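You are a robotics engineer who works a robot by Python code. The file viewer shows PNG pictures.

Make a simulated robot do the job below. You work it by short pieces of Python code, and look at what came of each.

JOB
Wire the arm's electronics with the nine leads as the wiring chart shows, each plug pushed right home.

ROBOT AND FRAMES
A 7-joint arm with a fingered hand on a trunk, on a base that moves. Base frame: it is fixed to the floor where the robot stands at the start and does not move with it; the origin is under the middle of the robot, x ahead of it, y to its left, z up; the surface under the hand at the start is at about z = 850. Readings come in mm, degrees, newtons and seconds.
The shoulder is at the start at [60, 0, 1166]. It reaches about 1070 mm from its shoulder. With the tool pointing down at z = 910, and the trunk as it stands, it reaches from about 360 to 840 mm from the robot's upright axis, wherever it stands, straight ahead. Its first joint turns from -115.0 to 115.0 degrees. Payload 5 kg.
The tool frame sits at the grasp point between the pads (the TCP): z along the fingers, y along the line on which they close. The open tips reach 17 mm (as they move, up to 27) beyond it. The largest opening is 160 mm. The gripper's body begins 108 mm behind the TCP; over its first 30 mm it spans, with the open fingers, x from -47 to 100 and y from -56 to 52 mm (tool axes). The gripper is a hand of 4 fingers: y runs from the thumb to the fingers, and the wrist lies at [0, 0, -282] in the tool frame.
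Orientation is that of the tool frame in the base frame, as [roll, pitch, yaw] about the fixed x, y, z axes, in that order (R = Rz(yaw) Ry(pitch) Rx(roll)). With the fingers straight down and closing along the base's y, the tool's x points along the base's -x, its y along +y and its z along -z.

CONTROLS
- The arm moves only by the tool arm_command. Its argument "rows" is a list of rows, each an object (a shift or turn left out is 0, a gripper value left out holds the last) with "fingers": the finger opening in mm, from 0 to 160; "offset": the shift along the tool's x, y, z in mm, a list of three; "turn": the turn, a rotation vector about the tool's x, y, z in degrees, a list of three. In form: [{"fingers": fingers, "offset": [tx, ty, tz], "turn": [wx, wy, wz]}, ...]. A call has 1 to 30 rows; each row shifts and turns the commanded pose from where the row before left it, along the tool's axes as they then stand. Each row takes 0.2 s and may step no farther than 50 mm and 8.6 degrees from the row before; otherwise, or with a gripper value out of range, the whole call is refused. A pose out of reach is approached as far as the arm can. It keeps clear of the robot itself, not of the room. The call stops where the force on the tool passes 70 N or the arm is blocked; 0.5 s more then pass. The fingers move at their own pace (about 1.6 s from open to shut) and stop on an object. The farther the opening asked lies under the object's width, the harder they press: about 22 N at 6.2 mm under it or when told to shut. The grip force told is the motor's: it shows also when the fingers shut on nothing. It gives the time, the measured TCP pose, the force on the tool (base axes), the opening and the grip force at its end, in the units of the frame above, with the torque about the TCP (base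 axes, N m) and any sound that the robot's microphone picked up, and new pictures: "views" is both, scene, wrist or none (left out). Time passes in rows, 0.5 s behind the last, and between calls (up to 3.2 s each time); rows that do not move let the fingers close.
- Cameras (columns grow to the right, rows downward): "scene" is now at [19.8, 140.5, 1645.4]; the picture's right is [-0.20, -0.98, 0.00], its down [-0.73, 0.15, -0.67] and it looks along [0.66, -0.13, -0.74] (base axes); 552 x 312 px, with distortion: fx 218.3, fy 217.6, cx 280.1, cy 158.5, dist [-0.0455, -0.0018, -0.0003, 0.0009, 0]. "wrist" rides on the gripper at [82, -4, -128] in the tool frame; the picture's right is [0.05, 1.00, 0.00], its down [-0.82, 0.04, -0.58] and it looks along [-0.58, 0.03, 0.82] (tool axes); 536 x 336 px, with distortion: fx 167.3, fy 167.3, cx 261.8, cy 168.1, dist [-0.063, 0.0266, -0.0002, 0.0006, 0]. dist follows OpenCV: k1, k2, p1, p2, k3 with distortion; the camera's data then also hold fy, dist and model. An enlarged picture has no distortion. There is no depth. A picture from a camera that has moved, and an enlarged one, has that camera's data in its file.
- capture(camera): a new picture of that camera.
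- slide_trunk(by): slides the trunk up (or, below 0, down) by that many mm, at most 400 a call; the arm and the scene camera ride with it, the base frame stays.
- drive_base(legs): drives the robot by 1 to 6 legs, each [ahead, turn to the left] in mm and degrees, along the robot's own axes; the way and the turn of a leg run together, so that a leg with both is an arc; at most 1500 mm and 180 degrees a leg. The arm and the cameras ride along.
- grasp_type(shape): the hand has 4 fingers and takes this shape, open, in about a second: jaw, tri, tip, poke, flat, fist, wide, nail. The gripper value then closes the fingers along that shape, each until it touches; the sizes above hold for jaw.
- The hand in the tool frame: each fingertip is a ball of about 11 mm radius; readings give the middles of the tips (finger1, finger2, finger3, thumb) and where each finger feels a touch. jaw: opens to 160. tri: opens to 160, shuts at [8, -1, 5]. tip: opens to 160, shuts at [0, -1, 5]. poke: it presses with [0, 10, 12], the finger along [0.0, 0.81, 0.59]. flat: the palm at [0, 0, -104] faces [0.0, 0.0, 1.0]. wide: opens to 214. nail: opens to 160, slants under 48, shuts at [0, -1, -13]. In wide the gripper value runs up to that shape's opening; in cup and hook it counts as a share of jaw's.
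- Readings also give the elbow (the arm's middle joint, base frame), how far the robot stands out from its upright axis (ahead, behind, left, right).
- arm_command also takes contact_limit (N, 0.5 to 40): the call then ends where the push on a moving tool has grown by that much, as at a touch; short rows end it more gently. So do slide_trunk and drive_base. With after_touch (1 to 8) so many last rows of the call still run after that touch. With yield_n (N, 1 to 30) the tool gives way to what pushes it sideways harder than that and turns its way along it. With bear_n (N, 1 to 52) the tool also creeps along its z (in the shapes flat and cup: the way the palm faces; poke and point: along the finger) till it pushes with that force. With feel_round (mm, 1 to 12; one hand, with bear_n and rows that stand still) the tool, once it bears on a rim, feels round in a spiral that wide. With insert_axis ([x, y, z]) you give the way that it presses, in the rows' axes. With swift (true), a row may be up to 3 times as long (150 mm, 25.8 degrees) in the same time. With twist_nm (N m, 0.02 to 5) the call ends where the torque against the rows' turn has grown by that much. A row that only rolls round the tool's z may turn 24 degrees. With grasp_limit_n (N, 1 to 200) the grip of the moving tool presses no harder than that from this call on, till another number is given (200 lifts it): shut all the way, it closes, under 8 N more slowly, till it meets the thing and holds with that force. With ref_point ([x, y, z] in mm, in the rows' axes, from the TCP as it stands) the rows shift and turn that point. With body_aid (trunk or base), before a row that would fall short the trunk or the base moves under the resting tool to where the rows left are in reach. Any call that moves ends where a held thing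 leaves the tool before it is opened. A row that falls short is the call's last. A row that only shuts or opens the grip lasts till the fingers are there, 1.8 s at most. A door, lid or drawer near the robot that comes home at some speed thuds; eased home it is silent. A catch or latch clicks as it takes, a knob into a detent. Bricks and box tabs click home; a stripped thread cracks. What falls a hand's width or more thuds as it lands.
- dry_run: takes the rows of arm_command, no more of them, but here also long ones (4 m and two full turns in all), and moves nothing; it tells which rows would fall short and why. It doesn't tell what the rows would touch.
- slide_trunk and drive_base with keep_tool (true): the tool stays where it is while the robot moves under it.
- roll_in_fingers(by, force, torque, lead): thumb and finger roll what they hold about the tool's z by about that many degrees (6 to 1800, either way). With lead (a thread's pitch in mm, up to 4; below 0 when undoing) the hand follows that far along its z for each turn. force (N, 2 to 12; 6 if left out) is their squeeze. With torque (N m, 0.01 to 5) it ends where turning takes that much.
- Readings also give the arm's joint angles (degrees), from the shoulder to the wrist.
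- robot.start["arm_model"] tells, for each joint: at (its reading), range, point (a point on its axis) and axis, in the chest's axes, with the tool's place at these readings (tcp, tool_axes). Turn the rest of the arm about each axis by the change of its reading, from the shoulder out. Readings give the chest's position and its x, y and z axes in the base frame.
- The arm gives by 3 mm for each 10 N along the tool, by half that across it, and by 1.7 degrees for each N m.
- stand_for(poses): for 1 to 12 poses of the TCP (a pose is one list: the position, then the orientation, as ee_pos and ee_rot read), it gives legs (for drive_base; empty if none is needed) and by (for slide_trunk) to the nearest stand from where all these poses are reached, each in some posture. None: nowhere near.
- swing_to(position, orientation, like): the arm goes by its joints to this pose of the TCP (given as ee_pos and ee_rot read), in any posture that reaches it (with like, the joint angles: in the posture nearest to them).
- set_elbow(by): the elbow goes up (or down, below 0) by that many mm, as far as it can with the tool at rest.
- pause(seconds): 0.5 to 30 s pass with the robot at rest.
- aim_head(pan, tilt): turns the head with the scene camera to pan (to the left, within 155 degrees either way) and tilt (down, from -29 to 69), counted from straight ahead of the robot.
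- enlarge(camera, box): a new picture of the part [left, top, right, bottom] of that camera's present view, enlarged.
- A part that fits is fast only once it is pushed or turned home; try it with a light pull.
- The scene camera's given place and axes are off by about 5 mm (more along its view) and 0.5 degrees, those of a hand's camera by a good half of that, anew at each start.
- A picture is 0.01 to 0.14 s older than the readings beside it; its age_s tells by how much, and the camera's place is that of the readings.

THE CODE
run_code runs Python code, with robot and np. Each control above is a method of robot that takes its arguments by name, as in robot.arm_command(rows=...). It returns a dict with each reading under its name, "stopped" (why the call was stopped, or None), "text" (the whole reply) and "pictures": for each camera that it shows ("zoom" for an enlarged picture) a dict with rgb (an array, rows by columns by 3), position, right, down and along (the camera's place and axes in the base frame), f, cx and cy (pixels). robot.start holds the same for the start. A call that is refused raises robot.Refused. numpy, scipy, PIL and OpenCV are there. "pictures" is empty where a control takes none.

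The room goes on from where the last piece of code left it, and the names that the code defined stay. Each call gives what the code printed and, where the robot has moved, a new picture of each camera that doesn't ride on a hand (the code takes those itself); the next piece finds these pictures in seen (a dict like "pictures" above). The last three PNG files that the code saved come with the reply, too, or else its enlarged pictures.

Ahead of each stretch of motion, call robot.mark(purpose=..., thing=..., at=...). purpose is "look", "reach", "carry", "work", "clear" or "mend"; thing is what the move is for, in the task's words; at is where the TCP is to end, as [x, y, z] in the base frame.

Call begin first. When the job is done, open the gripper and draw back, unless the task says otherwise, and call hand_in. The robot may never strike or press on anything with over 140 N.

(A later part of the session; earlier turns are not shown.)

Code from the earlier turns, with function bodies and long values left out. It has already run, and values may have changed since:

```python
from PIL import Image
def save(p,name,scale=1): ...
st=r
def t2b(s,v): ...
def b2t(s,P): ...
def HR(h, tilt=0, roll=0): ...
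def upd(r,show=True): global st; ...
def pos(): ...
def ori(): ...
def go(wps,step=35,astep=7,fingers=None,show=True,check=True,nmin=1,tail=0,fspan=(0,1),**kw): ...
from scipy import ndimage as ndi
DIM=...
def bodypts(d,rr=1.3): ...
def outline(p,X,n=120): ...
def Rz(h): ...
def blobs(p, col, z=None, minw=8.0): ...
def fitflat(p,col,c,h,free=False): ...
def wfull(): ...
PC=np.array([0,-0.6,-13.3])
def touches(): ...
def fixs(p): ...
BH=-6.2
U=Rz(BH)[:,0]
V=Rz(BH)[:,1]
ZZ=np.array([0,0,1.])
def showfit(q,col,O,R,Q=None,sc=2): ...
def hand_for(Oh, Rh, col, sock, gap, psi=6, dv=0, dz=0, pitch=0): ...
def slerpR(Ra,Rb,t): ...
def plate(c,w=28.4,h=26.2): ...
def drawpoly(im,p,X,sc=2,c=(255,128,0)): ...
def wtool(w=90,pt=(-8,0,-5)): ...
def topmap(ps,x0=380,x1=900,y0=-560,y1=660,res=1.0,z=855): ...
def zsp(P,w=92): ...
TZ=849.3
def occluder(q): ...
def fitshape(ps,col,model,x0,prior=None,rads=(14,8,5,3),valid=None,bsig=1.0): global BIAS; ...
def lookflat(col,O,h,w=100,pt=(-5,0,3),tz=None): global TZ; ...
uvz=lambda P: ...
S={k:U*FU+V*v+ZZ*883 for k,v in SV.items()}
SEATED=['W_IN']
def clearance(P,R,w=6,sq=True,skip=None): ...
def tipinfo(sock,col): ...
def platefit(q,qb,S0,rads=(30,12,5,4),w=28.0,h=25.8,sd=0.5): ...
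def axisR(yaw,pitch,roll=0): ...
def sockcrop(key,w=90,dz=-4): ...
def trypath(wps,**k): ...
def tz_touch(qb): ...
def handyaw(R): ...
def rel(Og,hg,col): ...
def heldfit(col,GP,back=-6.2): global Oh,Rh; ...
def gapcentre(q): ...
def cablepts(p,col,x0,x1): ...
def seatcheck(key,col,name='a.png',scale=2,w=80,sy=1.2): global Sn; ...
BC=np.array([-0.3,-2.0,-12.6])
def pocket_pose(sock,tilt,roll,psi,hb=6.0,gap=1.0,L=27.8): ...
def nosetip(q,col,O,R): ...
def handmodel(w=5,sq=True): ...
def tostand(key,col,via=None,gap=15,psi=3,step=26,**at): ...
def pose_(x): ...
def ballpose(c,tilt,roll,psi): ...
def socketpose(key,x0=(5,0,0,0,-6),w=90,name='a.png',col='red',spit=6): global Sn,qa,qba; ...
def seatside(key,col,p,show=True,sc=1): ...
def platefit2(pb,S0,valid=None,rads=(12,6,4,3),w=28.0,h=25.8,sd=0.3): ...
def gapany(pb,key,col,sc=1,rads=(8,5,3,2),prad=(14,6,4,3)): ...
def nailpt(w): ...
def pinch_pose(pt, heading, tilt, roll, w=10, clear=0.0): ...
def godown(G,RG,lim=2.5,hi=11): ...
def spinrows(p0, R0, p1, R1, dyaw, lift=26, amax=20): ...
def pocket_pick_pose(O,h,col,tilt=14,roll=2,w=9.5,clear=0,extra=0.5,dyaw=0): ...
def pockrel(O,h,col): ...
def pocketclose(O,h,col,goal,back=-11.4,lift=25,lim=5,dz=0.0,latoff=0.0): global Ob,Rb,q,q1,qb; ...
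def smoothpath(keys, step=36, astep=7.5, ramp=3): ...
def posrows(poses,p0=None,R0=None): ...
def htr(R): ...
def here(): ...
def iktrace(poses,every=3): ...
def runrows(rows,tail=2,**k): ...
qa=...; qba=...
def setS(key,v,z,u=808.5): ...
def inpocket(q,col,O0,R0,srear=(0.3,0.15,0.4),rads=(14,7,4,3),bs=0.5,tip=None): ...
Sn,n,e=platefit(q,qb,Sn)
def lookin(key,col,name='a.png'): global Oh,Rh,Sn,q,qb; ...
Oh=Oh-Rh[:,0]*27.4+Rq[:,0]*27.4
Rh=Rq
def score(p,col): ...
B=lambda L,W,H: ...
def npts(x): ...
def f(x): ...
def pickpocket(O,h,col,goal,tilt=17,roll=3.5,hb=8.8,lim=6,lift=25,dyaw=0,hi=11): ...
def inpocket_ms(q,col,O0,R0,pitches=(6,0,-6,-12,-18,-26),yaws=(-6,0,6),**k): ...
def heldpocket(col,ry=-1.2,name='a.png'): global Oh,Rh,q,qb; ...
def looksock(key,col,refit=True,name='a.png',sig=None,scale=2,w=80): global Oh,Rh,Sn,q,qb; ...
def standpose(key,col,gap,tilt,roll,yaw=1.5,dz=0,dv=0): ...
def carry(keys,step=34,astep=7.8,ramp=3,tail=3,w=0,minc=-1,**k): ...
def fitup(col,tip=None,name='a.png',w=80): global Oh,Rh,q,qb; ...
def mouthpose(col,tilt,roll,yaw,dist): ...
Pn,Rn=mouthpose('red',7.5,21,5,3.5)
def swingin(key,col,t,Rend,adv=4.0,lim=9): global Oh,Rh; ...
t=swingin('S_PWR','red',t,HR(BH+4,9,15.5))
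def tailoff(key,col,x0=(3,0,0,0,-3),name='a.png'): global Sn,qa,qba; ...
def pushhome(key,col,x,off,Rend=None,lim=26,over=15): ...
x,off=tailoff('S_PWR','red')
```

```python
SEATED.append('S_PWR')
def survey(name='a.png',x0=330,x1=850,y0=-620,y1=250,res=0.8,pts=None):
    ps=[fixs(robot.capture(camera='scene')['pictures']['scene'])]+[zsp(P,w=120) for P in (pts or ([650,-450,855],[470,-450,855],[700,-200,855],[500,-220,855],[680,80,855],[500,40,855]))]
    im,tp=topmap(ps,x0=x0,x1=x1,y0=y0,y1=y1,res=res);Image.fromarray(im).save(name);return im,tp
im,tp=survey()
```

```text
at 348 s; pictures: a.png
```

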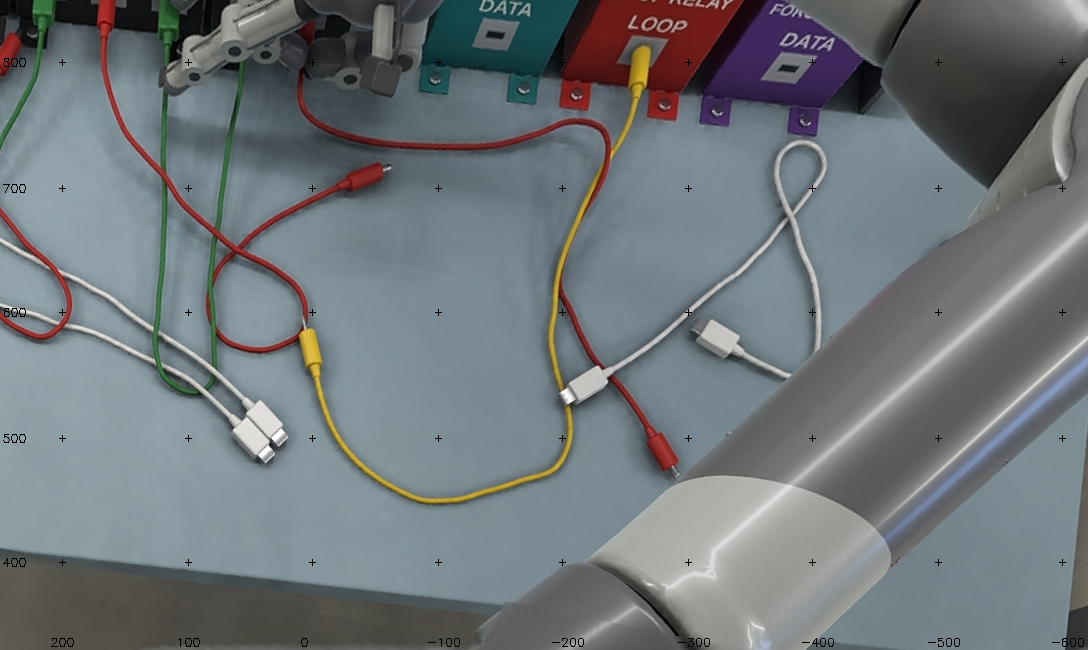

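```python
_bodypts=bodypts
def bodypts(d,rr=1.3):
    P=_bodypts(d,rr)
    if d.get('slab'): P=P[P[:,2]>0]
    return P
DIM['white']['slab']=True
p_=zsp([582,-325,855],w=46);O,h,d,e=fitflat(p_,'white',np.array([580,-323]),62);print(O,h,e);O=O+[-2.5,-5,0]
G,RG=pocket_pick_pose(O,h,'white',tilt=10,roll=6.5,clear=17);hs=htr(RG)
def letgo(key,col,opening=9.5,back=None):
    F=-np.dot(st['contact_force'],U);back=0.5*F+2.5 if back is None else back
    robot.mark(purpose='clear',thing=f'{col} plug seated in {key}',at=[float(v) for v in pos()-U*40+ZZ*25])
    r=go([(pos()-U*back,None)],step=3.5,check=False,show=False);print('pull %.1f N'%np.dot(r['contact_force'],U),r.get('heard'))
    upd(robot.arm_command(rows=[dict(fingers=opening)]),False)
letgo('S_PWR','red')
h0=here();robot.mark(purpose='reach',thing='white plug for FORCE METER DATA',at=[float(v) for v in G-ZZ*17])
r=carry([(h0[0]-U*6+ZZ*22,*h0[1:]),(h0[0]-U*70+ZZ*42-V*50,8,10,10),(G+ZZ*34+[15,30,0],55,10,6.5),(G+ZZ*14,*hs),(G,*hs)],step=38,ramp=2)
O,h,im=lookflat('white',O,h,w=120,pt=(-10,0,5));Image.fromarray(im).resize((1072,672)).save('a.png');print(pockrel(O,h,'white'))
```

```text
[ 586.73 -312.35  853.95] 58.88489057727376 0.22105520764515071
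pull 0.5 N None
15 would fall short: row 14 (row 14: joint 7 at its end (1 is at the shoulder); short by 11.0 mm and 2.0 degrees; another posture of the arm reaches the last pose; with body_aid the robot looks for a place from which the rows are in reach) {}
Traceback (most recent call last):
  File "code191", line 16, in <module>
    r=carry([(h0[0]-U*6+ZZ*22,*h0[1:]),(h0[0]-U*70+ZZ*42-V*50,8,10,10),(G+ZZ*34+[15,30,0],55,10,6.5),(G+ZZ*14,*hs),(G,*hs)],step=38,ramp=2)
  File "code185", line 9, in carry
    assert 'every row' in d and min([9]+list(worst.values()))>minc
           ^^^^^^^^^^^^^^^^^^^^^^^^^^^^^^^^^^^^^^^^^^^^^^^^^^^^^^^
AssertionError
at 350 s; pictures: scene, 684_zoom.png
```

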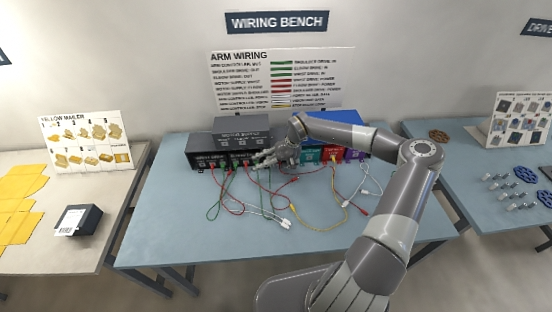

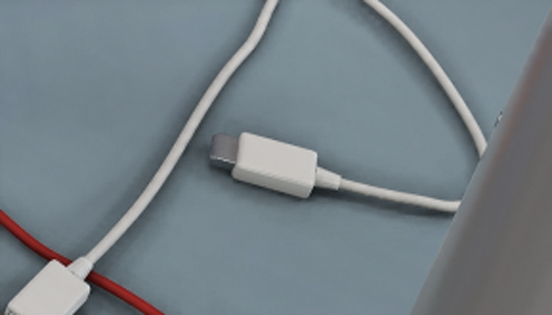

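```python
h0=here();print(st['joint angles'])
for dy in (0,-6,-12):
    G,RG=pocket_pick_pose(O,h,'white',tilt=10,roll=6.5,clear=17,dyaw=dy);hs=htr(RG)
    keys=[(h0[0]-U*6+ZZ*22,*h0[1:]),(h0[0]-U*70+ZZ*42-V*50,8,10,10),(G+ZZ*34+[15,30,0],hs[0]-6,10,6.5),(G+ZZ*14,*hs),(G,*hs)]
    poses=smoothpath([h0]+keys,step=38,ramp=2);iktrace(poses,100)
    print(dy,robot.dry_run(rows=posrows(poses+[(G-ZZ*18,RG)]))['text'].split('\n')[0])
```

```text
[55.4, 79.4, 77.8, 100.0, -95.2, 69.7, -65.3]
0 [772.  11. 890.] [ 56.  79.  79. 100. -94.  71. -66.] 0.0
14 [ 564. -347.  868.] [  93.   75.   73.   99.  -90.   86. -172.] 16.9
0 would fall short: row 14 (row 14: joint 7 at its end (1 is at the shoulder); short by 10.0 mm and 1.0 degrees; another posture of the arm reaches the last pose; with body_aid the robot looks for a place from which the rows are in reach)
0 [772.  11. 890.] [ 56.  79.  79. 100. -94.  71. -66.] 0.0
14 [ 564. -347.  868.] [  94.   74.   72.  100.  -87.   82. -169.] 0.0
-6 every row is in reach
0 [772.  11. 890.] [ 56.  79.  79. 100. -94.  71. -66.] 0.0
14 [ 564. -347.  868.] [  94.   74.   72.  101.  -87.   81. -162.] 0.0
-12 every row is in reach
at 350 s; pictures: scene
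```

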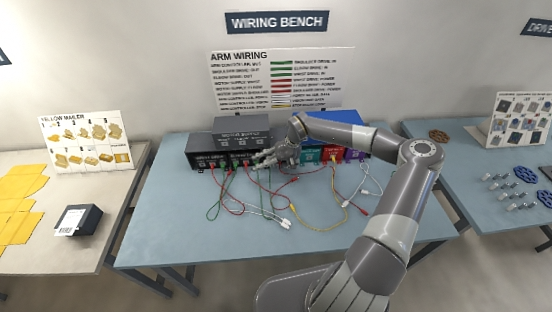

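```python
G,RG=pocket_pick_pose(O,h,'white',tilt=10,roll=6.5,clear=17,dyaw=-8);hs=htr(RG)
r=carry([(h0[0]-U*6+ZZ*22,*h0[1:]),(h0[0]-U*70+ZZ*42-V*50,8,10,10),(G+ZZ*34+[15,30,0],hs[0]-6,10,6.5),(G+ZZ*14,*hs),(G,*hs)],step=38,ramp=2)
O,h,im=lookflat('white',O,h,w=120,pt=(-10,0,5));Image.fromarray(im).resize((1072,672)).save('a.png');print(pockrel(O,h,'white'))
```

```text
15 every row is in reach {}
| t=353.9 ee_pos=[565.6, -348.7, 866.7] ee_rot=[173.5, 9.9, -130.2] contact_force=[0.8, 0.7, -0.1] moment=[0.0, -0.02, 0.02] gripper_width=10.0 finger_force=0.0 fingertips=[[29.7, 125.0, -15.2], [-0.2, 16.4, -11.2], [-30.1, 125.1, -14.2], [0.0, -18.1, -13.8]] joint angles=[93.8, 73.8, 72.2, 100.2, -87.1, 81.6, -166.5]
    {'mean force': [-0.08, 0.25, -0.6], "joints allow a turn about the tool's z of": [340.0, 0.0]}
plug [ 583.75 -318.94  853.95] 55.8 e 0.45 bias -0.8 back,lat,nailh [-8.9 -2.7 16.5]
[-8.9 -2.7 27.5]
at 354 s; pictures: scene, a.png
```

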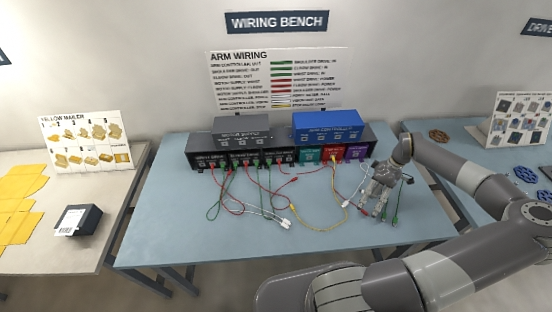

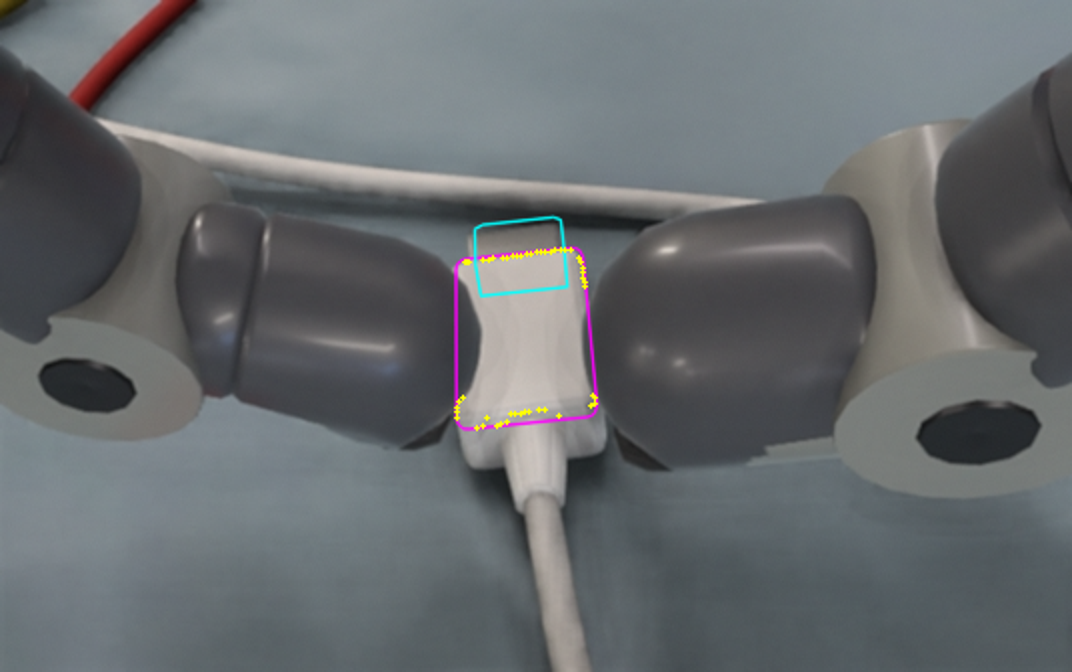

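```python
_score=score
def score(p,col):
    if col!='white': return _score(p,col)
    I=p['rgb'].astype(float);R,G,B=I[...,0],I[...,1],I[...,2];S=I.sum(2)+40;sat=(I.max(2)-I.min(2))/S
    k=np.clip((0.17-sat)/0.07,0,1);return (0.9*np.log(S/200)+6*np.clip((R-B)/S,-.08,.04)-0.3)*k-0.4*(1-k)
DIM['white']['slab']=False
O,h,im=lookflat('white',O,58,w=110,pt=(-10,0,8));Image.fromarray(im).resize((1072,672)).save('a.png');print(pockrel(O,h,'white'))
```

```text
plug [ 582.25 -315.68  853.95] 63.8 e 0.62 bias 0.9 back,lat,nailh [-11.2  -0.4  16.5]
[-11.2  -0.4  27.5]
at 354 s; pictures: a.png
```

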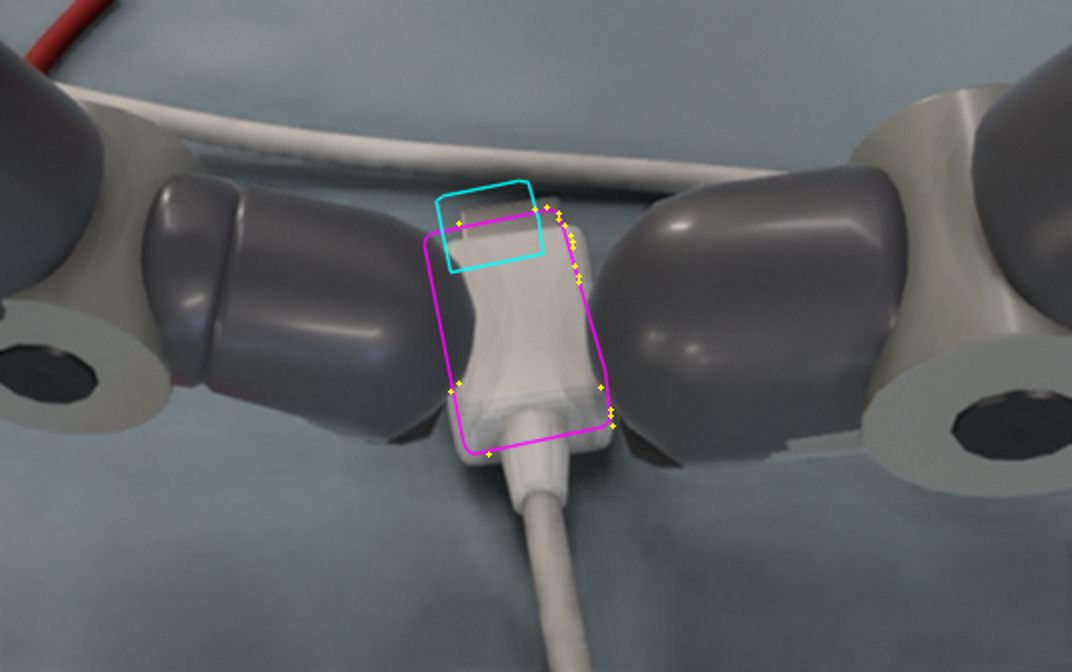

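```python
def edgescore(p,S_,X,valid,n=80,d=3):
    P,N=outline(p,X,n=n);ok=valid(p,P,0) if valid else np.ones(n,bool);A=P-N*d;C=P+N*d
    g=np.nan_to_num(ndi.map_coordinates(S_,[A[:,1],A[:,0]],order=1,cval=np.nan)-ndi.map_coordinates(S_,[C[:,1],C[:,0]],order=1,cval=np.nan))
    return (np.clip(g,-.3,.5)*ok).sum()
def boxpts(d):
    return bodypts(d)[::3] if not d['round'] else bodypts(d)[::2]
def lookflat(col,O,h,w=100,pt=(-5,0,3),tz=None,span=5,dh=6):
    global TZ
    q,qb=wtool(w=w,pt=pt);t0=TZ
    if tz is not None: TZ=tz(qb)
    d=DIM[col];B=bodypts(d);z=TZ+d['H']/2;TZ=t0;valid=occluder(q);S_=score(qb,col);Bs=B[::3];L=d['L']
    c=O[:2]-Rz(h)[:2,0]*L/2;best=None
    def mk(c,hh): return np.r_[c+Rz(hh)[:2,0]*L/2,z]
    for stp,sp,hs_ in((1.25,span,np.arange(-dh,dh+.1,3)),(0.4,0.8,np.arange(-2,2.1,1))):
        for dx in np.arange(-sp,sp+.01,stp):
            for dy in np.arange(-sp,sp+.01,stp):
                for da in hs_:
                    s=edgescore(qb,S_,Bs@Rz(h+da).T+mk(c+[dx,dy],h+da),valid,n=60,d=4 if stp>1 else 2.5)
                    if best is None or s>best[0]: best=(s,c+[dx,dy],h+da)
        _,c,h=best;best=None
    O=mk(c,h)
    x,Qs,e=fitshape([qb],col,lambda x:B@Rz(x[2]).T+[x[0],x[1],z],[O[0],O[1],h],rads=(5,4,3),valid=valid)
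    O=np.array([x[0],x[1],z]);print('plug',O,round(x[2],1),'e',round(e,2),'bias',round(BIAS,1),len(Qs[0]),'back,lat,nailh',rel(O,x[2],col))
    return O,x[2],showfit(qb,col,O,Rz(x[2]),Qs[0],sc=1)
import time;t0=time.time()
O,h,im=lookflat('white',np.array([583.75,-318.9,853.95]),57,w=110,pt=(-10,0,8));Image.fromarray(im).resize((1072,672)).save('a.png');print(pockrel(O,h,'white'),time.time()-t0)
```

```text
plug [ 583.19 -319.04  853.95] 56.8 e 0.39 bias 0.1 64 back,lat,nailh [-8.5 -2.5 16.5]
[-8.5 -2.5 27.5] 1.3974335193634033
at 354 s; pictures: a.png
```

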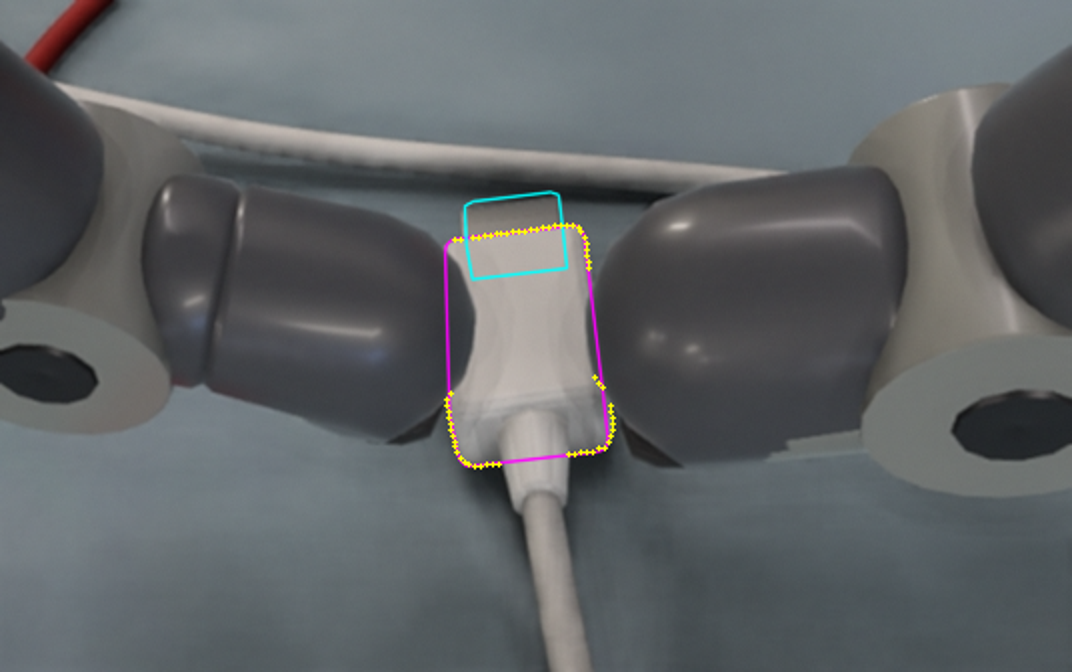

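```python
def pickpocket(O,h,col,goal,tilt=17,roll=3.5,hb=8.8,lim=6,lift=25,dyaw=0,hi=11,extra=0.7,hbmax=None):
    G,RG=pocket_pick_pose(O,h,col,tilt=tilt,roll=roll,extra=extra+abs(dyaw)*0.1,dyaw=dyaw)
    godown(G,RG,hi=hi)
    O,h,im=lookflat(col,O,h,w=100,pt=(-10,0,0),tz=tz_touch,span=2.5,dh=3);Image.fromarray(im).resize((1072,672)).save('b.png');rl=pockrel(O,h,col)
    tt=touches();tz=min([t[2] for t in (tt[1],tt[3]) if t is not None]+[999]);nz=t2b(st,nailpt(st['gripper_width']))[2]
    hb_now=t2b(st,PC)[2]-(tz if tz<851.3 else 849.4)-DIM[col]['H']/2
    print('rel',rl,'hb now',round(hb_now,1),'touch z',round(tz,1),'nail z',round(nz,1))
    assert abs(rl[1])<3 and hb_now<(hbmax or hb+0.8)
    t=np.radians(tilt);back=-(8.6*np.cos(t)+10.3*np.sin(t)+0.5+abs(dyaw)*0.05)
    pocketclose(O,h,col,goal,back=back,lift=lift,lim=lim,dz=max(hb-hb_now,0))
pickpocket(O,h,'white','F_DATA',tilt=10,roll=6.5,hb=8,hbmax=11,lim=5,dyaw=-6.5)
```

```text
| t=356.7 ee_pos=[559.6, -349.0, 850.7] ee_rot=[173.7, 9.9, -130.8] contact_force=[0.8, -0.6, 2.0] moment=[-0.05, 0.03, -0.02] gripper_width=10.1 finger_force=0.0 fingertips=[[29.7, 125.0, -15.2], [-0.2, 16.4, -11.2], [-30.1, 125.1, -14.2], [0.2, -16.9, -14.0]] joint angles=[94.2, 74.7, 70.8, 100.8, -87.8, 79.6, -165.2]
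    {'stopped': "stopped in row 5: the force on the tool changed by as much as was asked; the commanded pose now lies on the row's line, as far along as the tool got", 'touch': [None, None, None, [7.4, -18.2, -3.5]], "joints allow a turn about the tool's z of": [340.0, 0.0], 'stopped in row 5': "the force on the tool changed by as much as was asked; the commanded pose now lies on the row's line, as far along as the tool got"}
[None, None, None, array([ 568.7, -366.8,  850.9])]
plug [ 583.1  -320.8   855.09] 57.9 e 0.17 bias 1.1 79 back,lat,nailh [-9.9  2.4 -1. ]
rel [-9.9  2.4  8.8] hb now 8.1 touch z 851.1 nail z 849.6
| t=357.7 ee_pos=[560.8, -351.5, 851.0] ee_rot=[173.6, 9.9, -130.9] contact_force=[0.2, 1.4, -0.1] moment=[0.0, -0.06, 0.03] gripper_width=0.0 finger_force=4.6 fingertips=[[30.0, 122.9, -15.6], [0.0, 9.0, -10.9], [-29.9, 124.0, -13.8], [-0.2, -12.4, -13.4]] joint angles=[94.0, 74.7, 70.7, 100.3, -87.6, 79.8, -165.7]
    {'touch': [None, [-5.7, 1.6, -5.2], None, [-3.4, -5.9, -2.0]], "joints allow a turn about the tool's z of": [340.0, 0.0]}
| t=358.8 ee_pos=[561.6, -350.7, 875.9] ee_rot=[173.6, 9.9, -130.9] contact_force=[0.4, 0.1, -0.1] moment=[-0.01, 0.02, 0.01] gripper_width=0.0 finger_force=3.1 fingertips=[[29.7, 108.9, -3.9], [-0.1, 8.7, -9.8], [-30.2, 109.7, -2.8], [-0.2, -12.4, -13.4]] joint angles=[94.5, 72.3, 72.1, 100.7, -85.7, 81.2, -166.6]
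    {'touch': [None, [-4.0, 1.2, -4.9], None, [-6.9, -3.3, -1.7]], "joints allow a turn about the tool's z of": [360.0, 0.0]}
bench rear [-10.8  -1.   -2.9] held rear [-10.7  -0.9  -3.5] [-0.2  0.3  0.6  2.1  3.1 -4.6] 0.16 0.8 58 level tilt 13.4
at 359 s; pictures: scene, b.png, a.png
```

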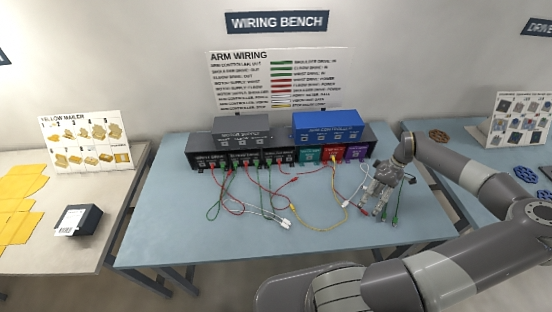

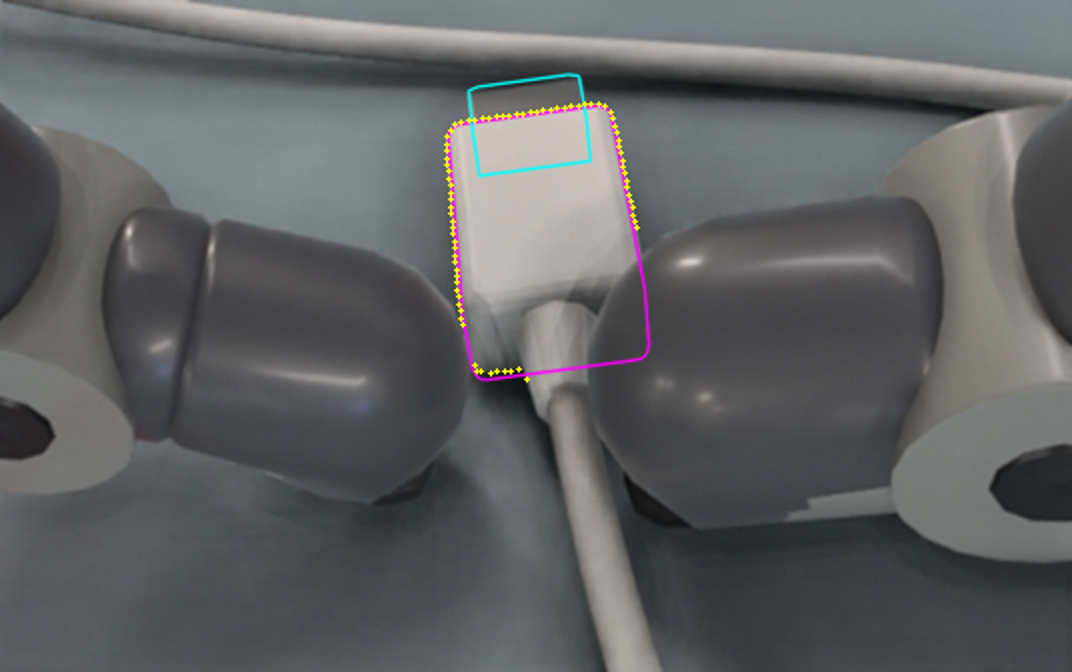

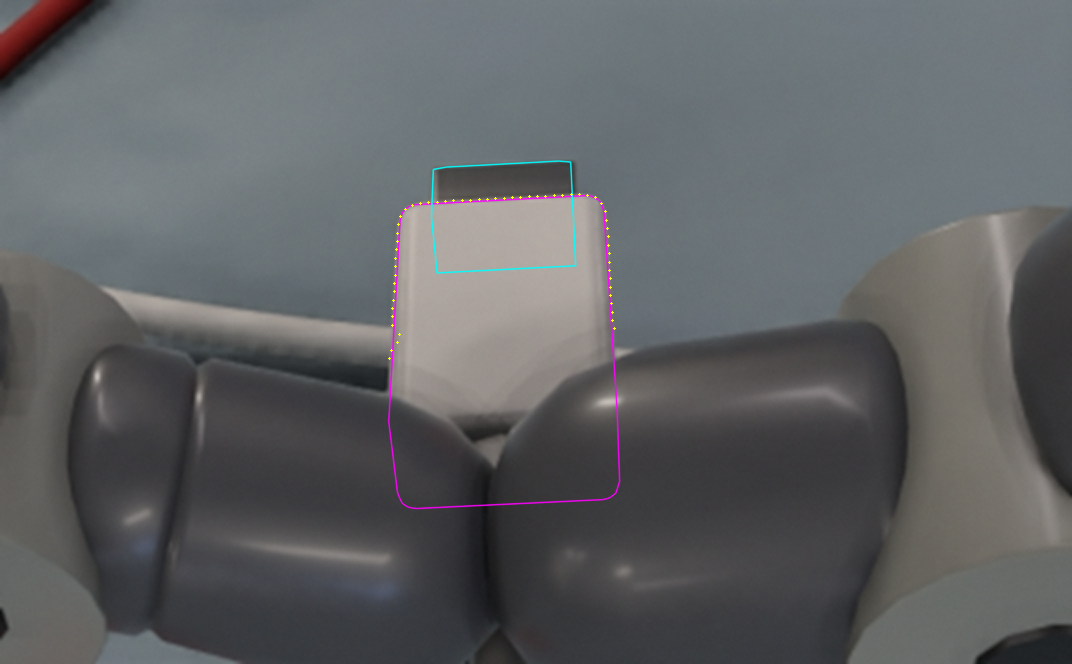

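```python
P,R=hand_for(Oh,Rh,'white',S['F_DATA'],16,psi=2);hs=htr(R);print(hs)
P2,R2=hand_for(Oh,Rh,'white',S['F_DATA'],-4,psi=2);print(clearance(P2,R2,w=0,sq='now'))
r=carry([(pos()+[25,-5,22],35,11,6),(P-U*45+ZZ*16,hs[0]+8,*hs[1:]),(P-U*12+ZZ*2,*hs),(P,*hs)],step=24,astep=7,minc=-4)
tp_=looksock('F_DATA','white')
```

```text
(np.float64(-6.883739175634627), np.float64(13.189982544190942), np.float64(4.344429910076084))
{'F-:box': 4.5, 'F-:LOOP': -3.2, 'F-n:box': 4.1, 'F-n:LOOP': -0.1}
12 every row is in reach {'F-:LOOP': -0.6, 'F-n:LOOP': 2.2}
| t=362.3 ee_pos=[708.5, -364.3, 878.2] ee_rot=[175.9, 13.4, 172.3] contact_force=[-0.8, -2.0, -0.1] moment=[0.04, -0.03, -0.01] gripper_width=0.0 finger_force=4.7 fingertips=[[30.3, 105.0, -1.2], [0.0, 8.7, -11.0], [-29.9, 101.7, 0.9], [-0.3, -12.2, -13.7]] joint angles=[82.1, 75.1, 72.3, 91.2, -92.2, 68.9, -97.8]
    {'mean force': [-0.44, -1.75, -0.02], 'touch': [None, [-3.8, 2.7, -5.1], [-34.6, 112.7, 8.1], [-6.5, -2.6, -3.2]], "joints allow a turn about the tool's z of": [270.0, -70.0]}
in-hand change [-0.  -0.1  0.1  1.2 -1.4 -0.6] e 0.21 bias 1.2 58 level tilt 12.0
socket [ 803.9 -285.1  882.8] 61 0.08
tip u,v,z [-15.1  -0.7   0.4] yaw,pitch,roll [ 1.7 -1.7  1. ] F [-0.6 -2.1 -0.1]
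at 362 s; pictures: scene, a.png
```

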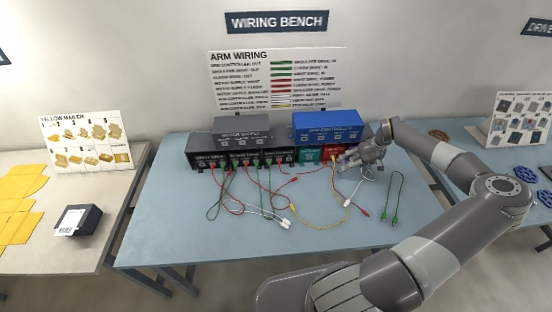

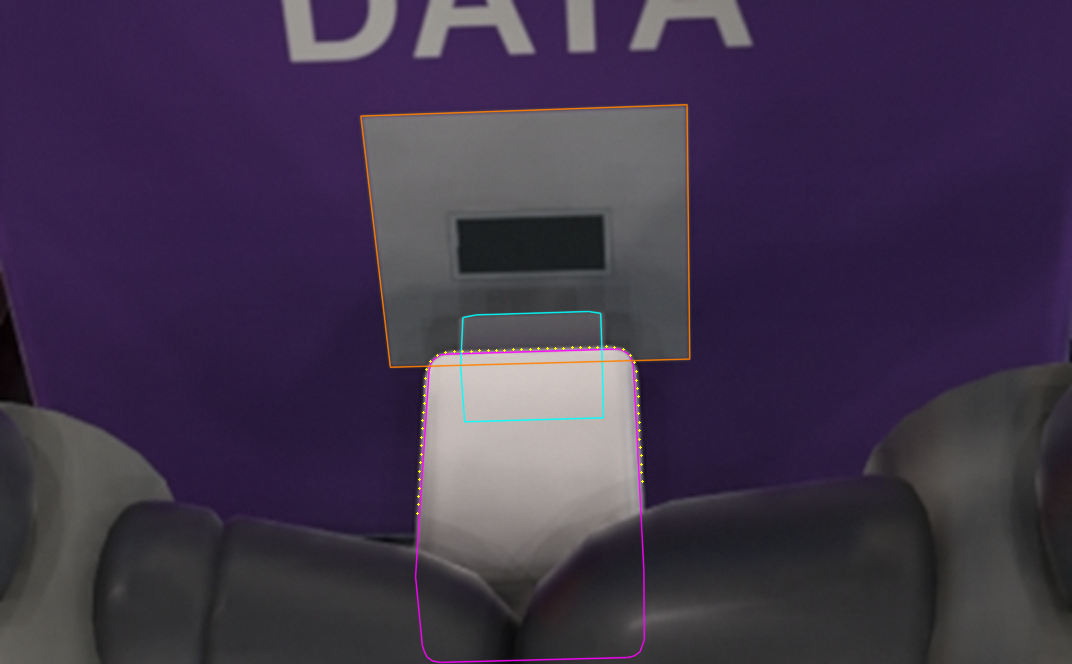

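```python
print([None if t is None else uvz(t) for t in touches()],uvz(S['LOOP']))
S['F_DATA']=Sn.copy()
def hand_flat(Oh,Rh,col,sock,gap,psi=0,pitch=0,roll=0,dv=0,dz=0):
    R=axisR(psi,pitch,roll)@Rh.T;return np.array(sock)-U*gap+V*dv+ZZ*dz-R@(Oh+Rh[:,0]*DIM[col]['n']),R
P2,R2=hand_flat(Oh,Rh,'white',Sn,4,psi=2.5,pitch=0,roll=4.5);print(htr(R2),clearance(P2,R2,w=0,sq='now'),clearance(P2+U*8,R2,w=0,sq=True))
robot.mark(purpose='work',thing='white plug home into FORCE METER DATA',at=[float(v) for v in P2+U*14])
r=go([(pos()+ZZ*1.5,R2),(P2-U*3+ZZ*0.5,R2),(P2,R2)],step=3,astep=2,tail=2,check=False,grasp_limit_n=3)
tp_=looksock('F_DATA','white')
```

```text
[None, array([ 745.3, -283.2,  882.2]), array([ 779. , -173.2,  884.6]), array([ 748.3, -288.4,  880.6])] [ 806.3 -171.   884. ]
(np.float64(-5.919134229516287), np.float64(11.703673613051786), np.float64(7.5813193774285095)) {'F-:LOOP': 1.6, 'F-n:LOOP': -0.1} {'F-:LOOP': 1.8, 'F-n:LOOP': 3.6}
| t=364.3 ee_pos=[719.6, -364.9, 879.4] ee_rot=[172.4, 11.1, 172.3] contact_force=[-0.2, -0.6, 0.6] moment=[-0.01, 0.0, -0.01] gripper_width=0.0 finger_force=3.0 fingertips=[[30.5, 109.8, -3.8], [0.2, 9.5, -9.4], [-29.9, 111.3, -3.8], [0.9, -12.0, -12.2]] joint angles=[79.6, 76.9, 73.1, 85.1, -89.1, 73.9, -104.5]
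    {'mean force': [0.19, -0.07, -0.11], 'touch': [None, [-4.1, 2.2, -5.7], None, [-7.0, -2.6, -1.3]], "joints allow a turn about the tool's z of": [280.0, -60.0]}
in-hand change [-0.  -0.1 -0.  -0.2  1.1 -0.1] e 0.22 bias 1.0 62 level tilt 13.1
socket [ 804.9 -285.9  882.2] 61 0.08
tip u,v,z [-4.5  0.3 -0.8] yaw,pitch,roll [2.2 1.4 4.3] F [-0.1 -0.6  0.6]
at 364 s; pictures: scene, a.png
```

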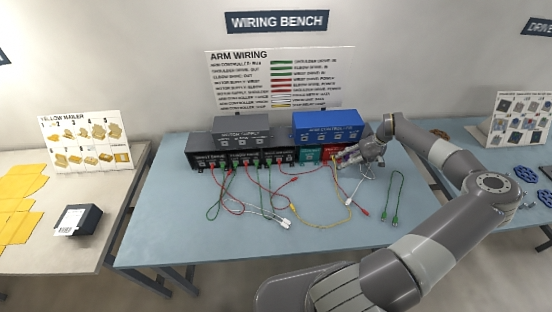

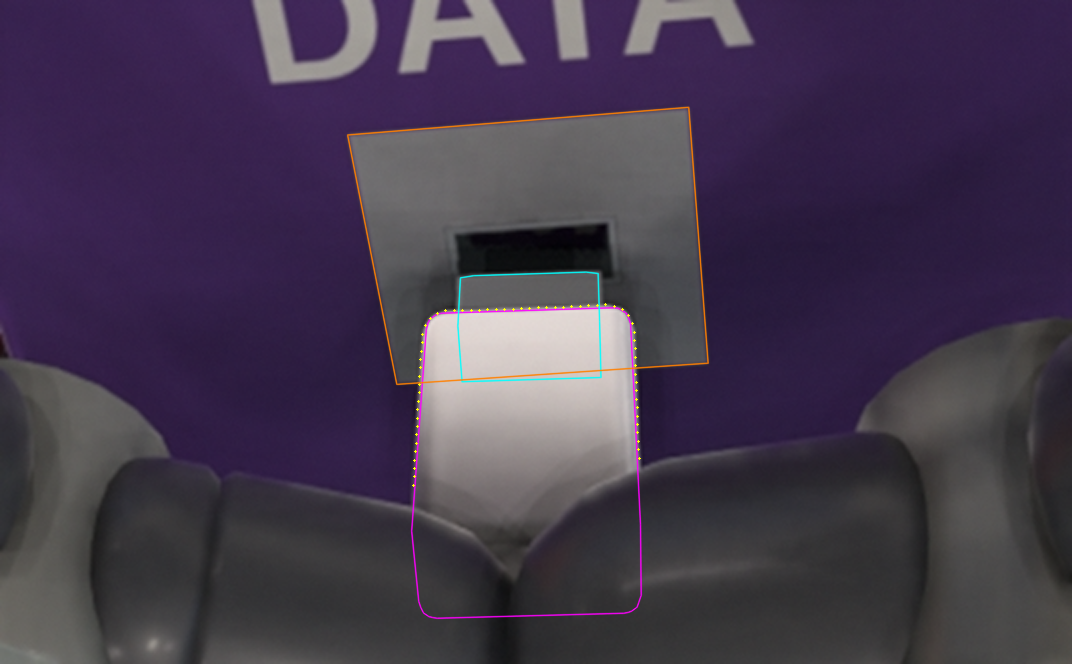

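```python
P1=pos()+U*2.5-V*0.2+ZZ*0.6
r=go([(P1,None),(P1+U*11+V*0.6-ZZ*0.3,None)],step=1.3,contact_limit=5,check=False)
def tailoff(key,col,x0=(3,0,0,0,-3),name='a.png',rx=-7.3,srx=1.0):
    global Sn,qa,qba
    qa,qba,Sn=sockcrop(key,w=90,dz=-6);B=bodypts(DIM[col]);n_=DIM[col]['n'];L=DIM[col]['L']
    def pose_(x):
        R=axisR(x[3],x[4],x[5]);return Sn+V*x[1]+ZZ*x[2]+R[:,0]*(x[0]-n_),R
    def prior(x):
        O_,R_=pose_(x);rt=b2t(st,O_-R_[:,0]*L)
        return [x[1]/.3,x[2]/.2,(x[4]-x0[4])/6,x[5]/(0.01 if DIM[col]['round'] else 2),(rt[0]-rx)/srx,(rt[1]+1.8)/(0.5 if st['gripper_width']<3 else 5)]
    S_=score(qba,col);valid=occluder(qa);best=None
    for dp in np.arange(-4,4.1,1):
        for ya in (-3,-1.5,0,1.5,3):
            x=np.array(list(x0)+[0.]);x[0]+=dp;x[3]=ya;O_,R_=pose_(x);s=edgescore(qba,S_,B[::3]@R_.T+O_,valid)
            if best is None or s>best[0]: best=(s,x)
    x,Qs,e=fitshape([qba],col,lambda x:B@pose_(x)[1].T+pose_(x)[0],best[1],prior=prior,rads=(8,5,3),valid=valid,bsig=.5)
    O_,R_=pose_(x);rear=O_-R_[:,0]*L;off=uvz(rear-Sn);print('depth,v,z,yaw,pitch,roll',x.round(1),round(e,2),len(Qs[0]),'rear tool',b2t(st,rear).round(1),'tail off',off,'balls',uvz(t2b(st,BC)-Sn))
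    Image.fromarray(showfit(qba,col,O_,R_,Qs[0],sc=2)).save(name);return x,off
x,off=tailoff('F_DATA','white',x0=(4,0,0,0,0),rx=-8.5)
```

```text
| t=366.6 ee_pos=[725.2, -364.7, 877.8] ee_rot=[172.4, 11.1, 172.3] contact_force=[-1.4, -0.1, -0.6] moment=[0.02, -0.01, -0.02] gripper_width=0.0 finger_force=2.8 fingertips=[[30.5, 109.8, -3.8], [0.2, 9.5, -9.4], [-29.9, 111.3, -3.8], [0.9, -12.0, -12.2]] joint angles=[78.6, 76.9, 72.8, 83.8, -88.7, 74.0, -104.9]
    {'stopped': "stopped in row 9: the force on the tool changed by as much as was asked; the commanded pose now lies on the row's line, as far along as the tool got", 'touch': [None, [-3.8, 2.2, -4.4], None, [-5.9, -1.8, -1.9]], "joints allow a turn about the tool's z of": [280.0, -60.0], 'stopped in row 9': "the force on the tool changed by as much as was asked; the commanded pose now lies on the row's line, as far along as the tool got"}
socket [ 804.5 -284.7  884.3] 61 0.08
depth,v,z,yaw,pitch,roll [ 0.1 -0.   0.1  2.8  3.3  2.5] 0.29 62 rear tool [-9.1 -1.5 -6.2] tail off [-36.3  -1.8   2.2] balls [-46.2  -2.9   6.6]
at 367 s; pictures: scene, a.png
```

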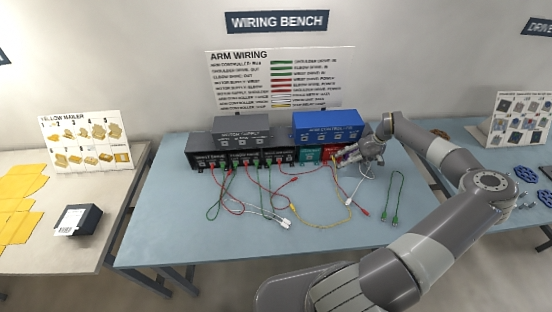

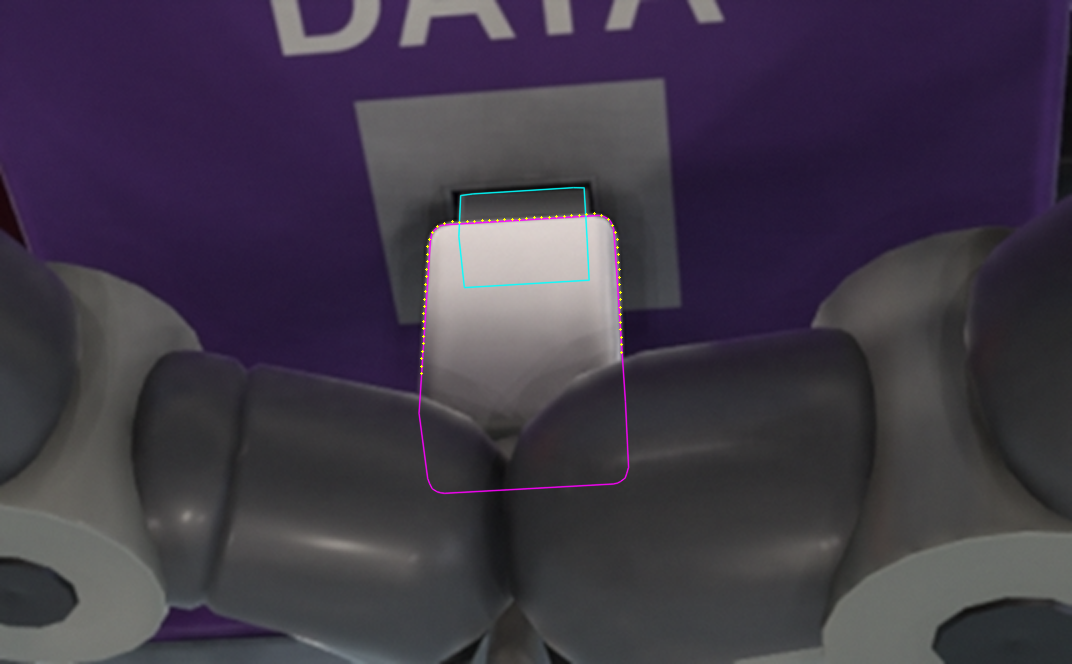

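```python
O0=Oh+Rh[:,0]*(-1.7)
q,qb=wtool(w=50,pt=tuple(O0+Rh[:,0]*0))
save(q,'b.png',2)
q,qb=wtool(w=80,pt=tuple(O0-Rh[:,0]*4))
O1,R1,x,Q,e=inpocket_ms(q,'white',O0,Rh,srear=(.6,.2,.4),pitches=(6,-6),yaws=(-3,3),bs=1.);print(x.round(1),e,BIAS,(O1-R1[:,0]*27.7).round(1))
Sn,n,e=platefit(q,qb,Sn);Oh,Rh=O1,R1;tipinfo(Sn,'white');print(uvz(Sn),uvz(pos()))
im=showfit(q,'white',Oh,Rh,Q,sc=2);drawpoly(im,qb,plate(Sn,28,25.8),sc=2);drawpoly(im,qb,plate(Sn,12.7,6.6),sc=2);Image.fromarray(im).save('a.png')
```

```text
[-0.4 -0.2 -0.2 -2.3 -3.8 -0.4] 0.21367249692143275 0.8523274739312953 [-8.6 -1.3 -3.9]
tip u,v,z [-0.2 -0.4  1.5] yaw,pitch,roll [ 1.5 -2.4  1.9] F [-1.4 -0.3 -0.6]
[ 804.8 -284.7  884.1] [ 760.6 -284.   878.9]
at 367 s; pictures: b.png, a.png
```

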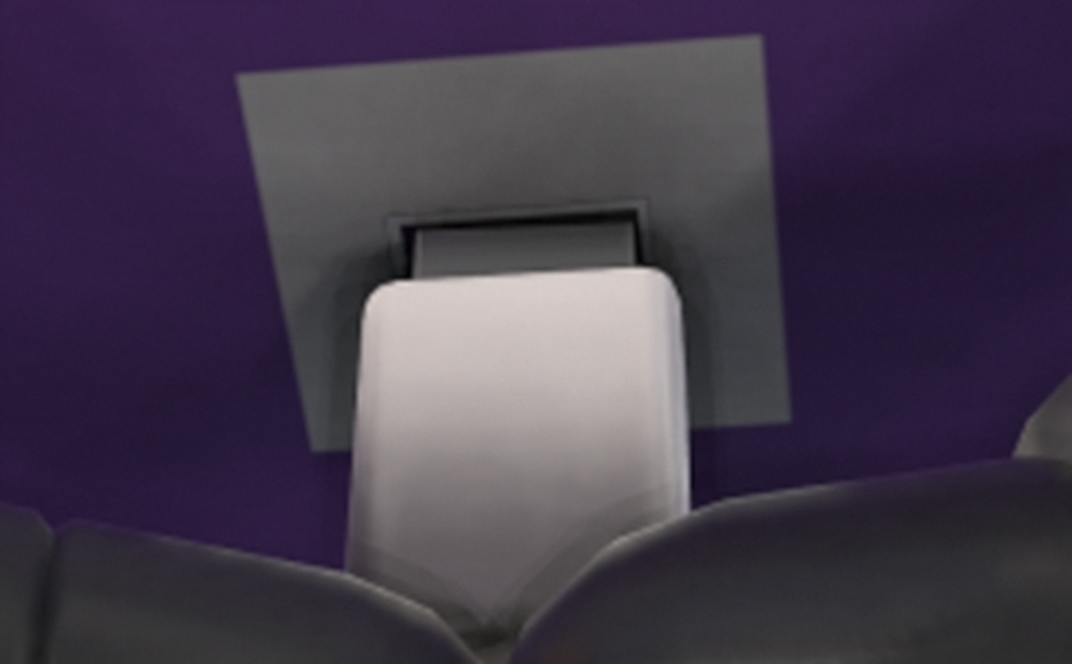

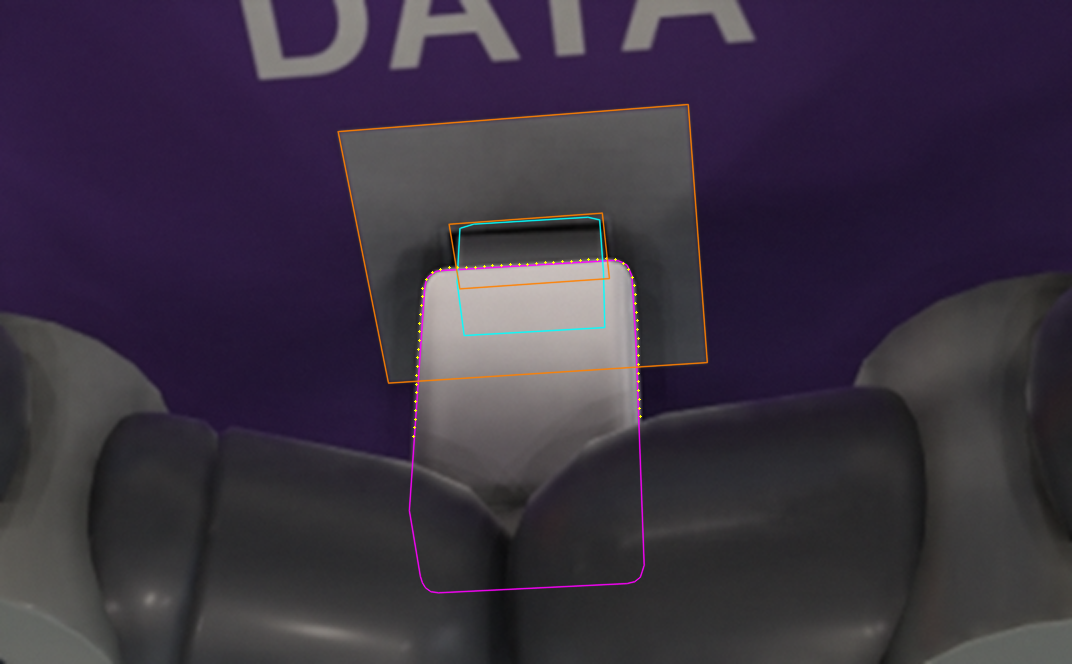

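```python
R1=Rz(2.0)@ori();rt=np.array([-8.3,-1.3,-3.9]);r1=t2b(st,rt)+V*1.3+ZZ*0.9+U*2;P1=r1-R1@rt
print(handyaw(R1),clearance(P1+U*10,R1,w=0,sq='now'))
r=go([(P1,R1),(P1+U*20+V*0.4,R1)],step=1.5,astep=1,contact_limit=20,check=False,grasp_limit_n=4)
x=seatcheck('F_DATA','white',w=90);print([None if t is None else uvz(t) for t in touches()],'balls',uvz(t2b(st,BC)-Sn))
```

```text
1.9795036846045466 {'F-:box': 1.2, 'F-:LOOP': 3.3, 'F-n:box': 1.6}
| t=370.2 ee_pos=[734.9, -366.4, 879.5] ee_rot=[172.2, 11.1, 174.2] contact_force=[-7.0, -0.1, 1.5] moment=[-0.02, -0.01, -0.09] gripper_width=0.0 finger_force=3.9 fingertips=[[30.3, 106.2, -0.8], [0.0, 8.9, -10.7], [-29.7, 106.5, -1.0], [0.9, -12.0, -12.2]] joint angles=[76.8, 77.0, 72.2, 81.0, -87.3, 74.6, -108.3]
    {'stopped': "stopped in row 15: the force on the tool changed by as much as was asked; the commanded pose now lies on the row's line, as far along as the tool got", 'touch': [None, [-2.0, 1.8, -3.6], None, [-8.1, -5.5, -4.9]], "joints allow a turn about the tool's z of": [280.0, -60.0], 'heard': 'snap', 'stopped in row 15': "the force on the tool changed by as much as was asked; the commanded pose now lies on the row's line, as far along as the tool got"}
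socket [ 804.  -284.9  884.7] 59 0.06
seat: gap 0.6 yaw -0.6 pitch 0.0 dv -0.1 roll -0.1 e 0.25 51
[None, array([ 771.1, -281.9,  884.1]), None, array([ 777.1, -289.3,  885.6])] balls [-36.2  -2.    7.4]
at 370 s; pictures: scene, a.png
```

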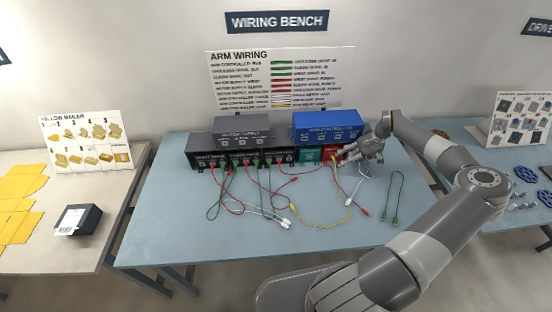

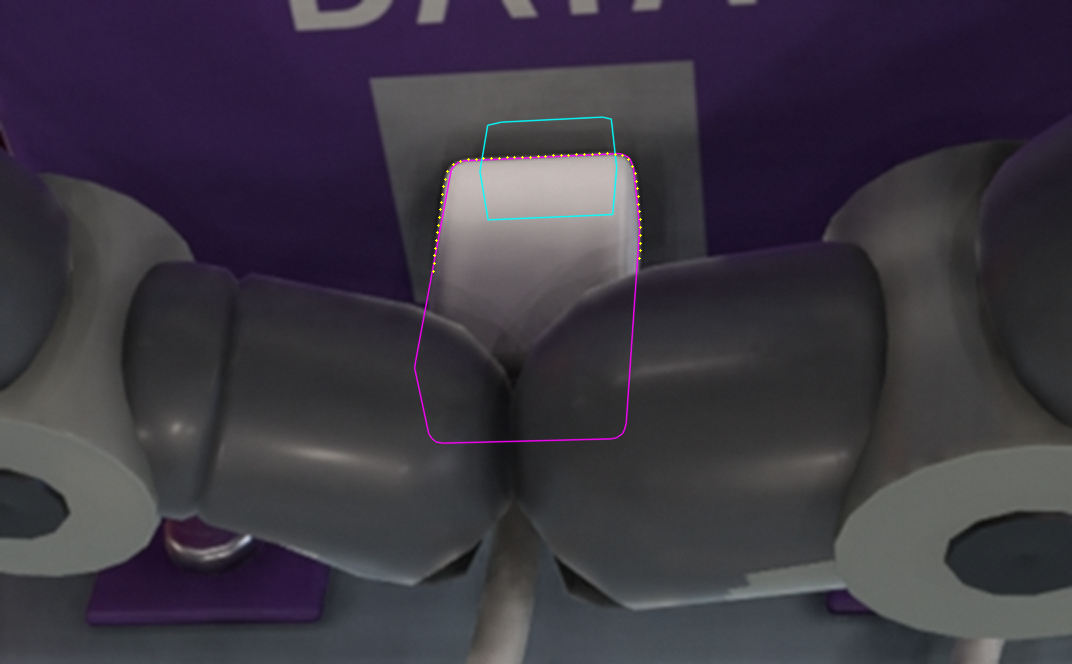

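```python
SEATED.append('F_DATA')
wallU=lambda v:min(807.0+0.009*v,808.8)
for k in S:
    if k not in SEATED: c=uvz(S[k]);setS(k,c[1],c[2],wallU(c[1]))
_clear=clearance
def clearance(P,R,w=6,sq=True,skip=None):
    return _clear(P+U*(808.8-wallU(P@V+60)),R,w,sq,skip)
p_=zsp([575,0,855],w=46);c,hh=min(blobs(p_,'yellow'),key=lambda b:np.linalg.norm(b[0]-[575,0]));O,h,d,e=fitflat(p_,'yellow',c,hh);print(O,h,e);O=O+[-2.5,-4.5,0]
G,RG=pocket_pick_pose(O,h,'yellow',tilt=14,roll=2.3,clear=17);hs=htr(RG)
letgo('F_DATA','white')
h0=here();robot.mark(purpose='reach',thing='second yellow plug, for ARM CONTROLLER STOP',at=[float(v) for v in G-ZZ*17])
r=carry([(h0[0]-U*6+ZZ*22,*h0[1:]),(h0[0]-U*75+ZZ*45+V*20,-3,12,6),(G+ZZ*36+[15,-40,0],*hs),(G+ZZ*14,*hs),(G,*hs)],step=40,ramp=2)
O,h,im=lookflat('yellow',O,h,w=120,pt=(-10,0,5));Image.fromarray(im).resize((1072,672)).save('a.png');print(pockrel(O,h,'yellow'));save(wfull(),'b.png',2)
```

```text
[583.3    5.18 855.7 ] 13.410069370049355 0.11198514845503071
pull 2.1 N None
14 every row is in reach {}
| t=375.4 ee_pos=[545.7, -8.5, 865.5] ee_rot=[177.7, 13.9, -167.1] contact_force=[0.0, 0.8, 0.5] moment=[-0.01, 0.05, 0.0] gripper_width=8.7 finger_force=0.0 fingertips=[[30.1, 124.9, -15.1], [0.5, 14.5, -12.3], [-29.9, 124.7, -14.8], [-0.4, -16.9, -13.7]] joint angles=[75.4, 66.9, 76.0, 144.3, -115.7, 62.6, -48.5]
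    {'mean force': [0.1, -0.17, -0.5], "joints allow a turn about the tool's z of": [230.0, -140.0]}
plug [578.54  -0.25 855.7 ] 12.7 e 0.26 bias -0.3 56 back,lat,nailh [-9.2 -2.2 14.1]
[-9.2 -2.2 22. ]
at 375 s; pictures: scene, a.png, b.png
```

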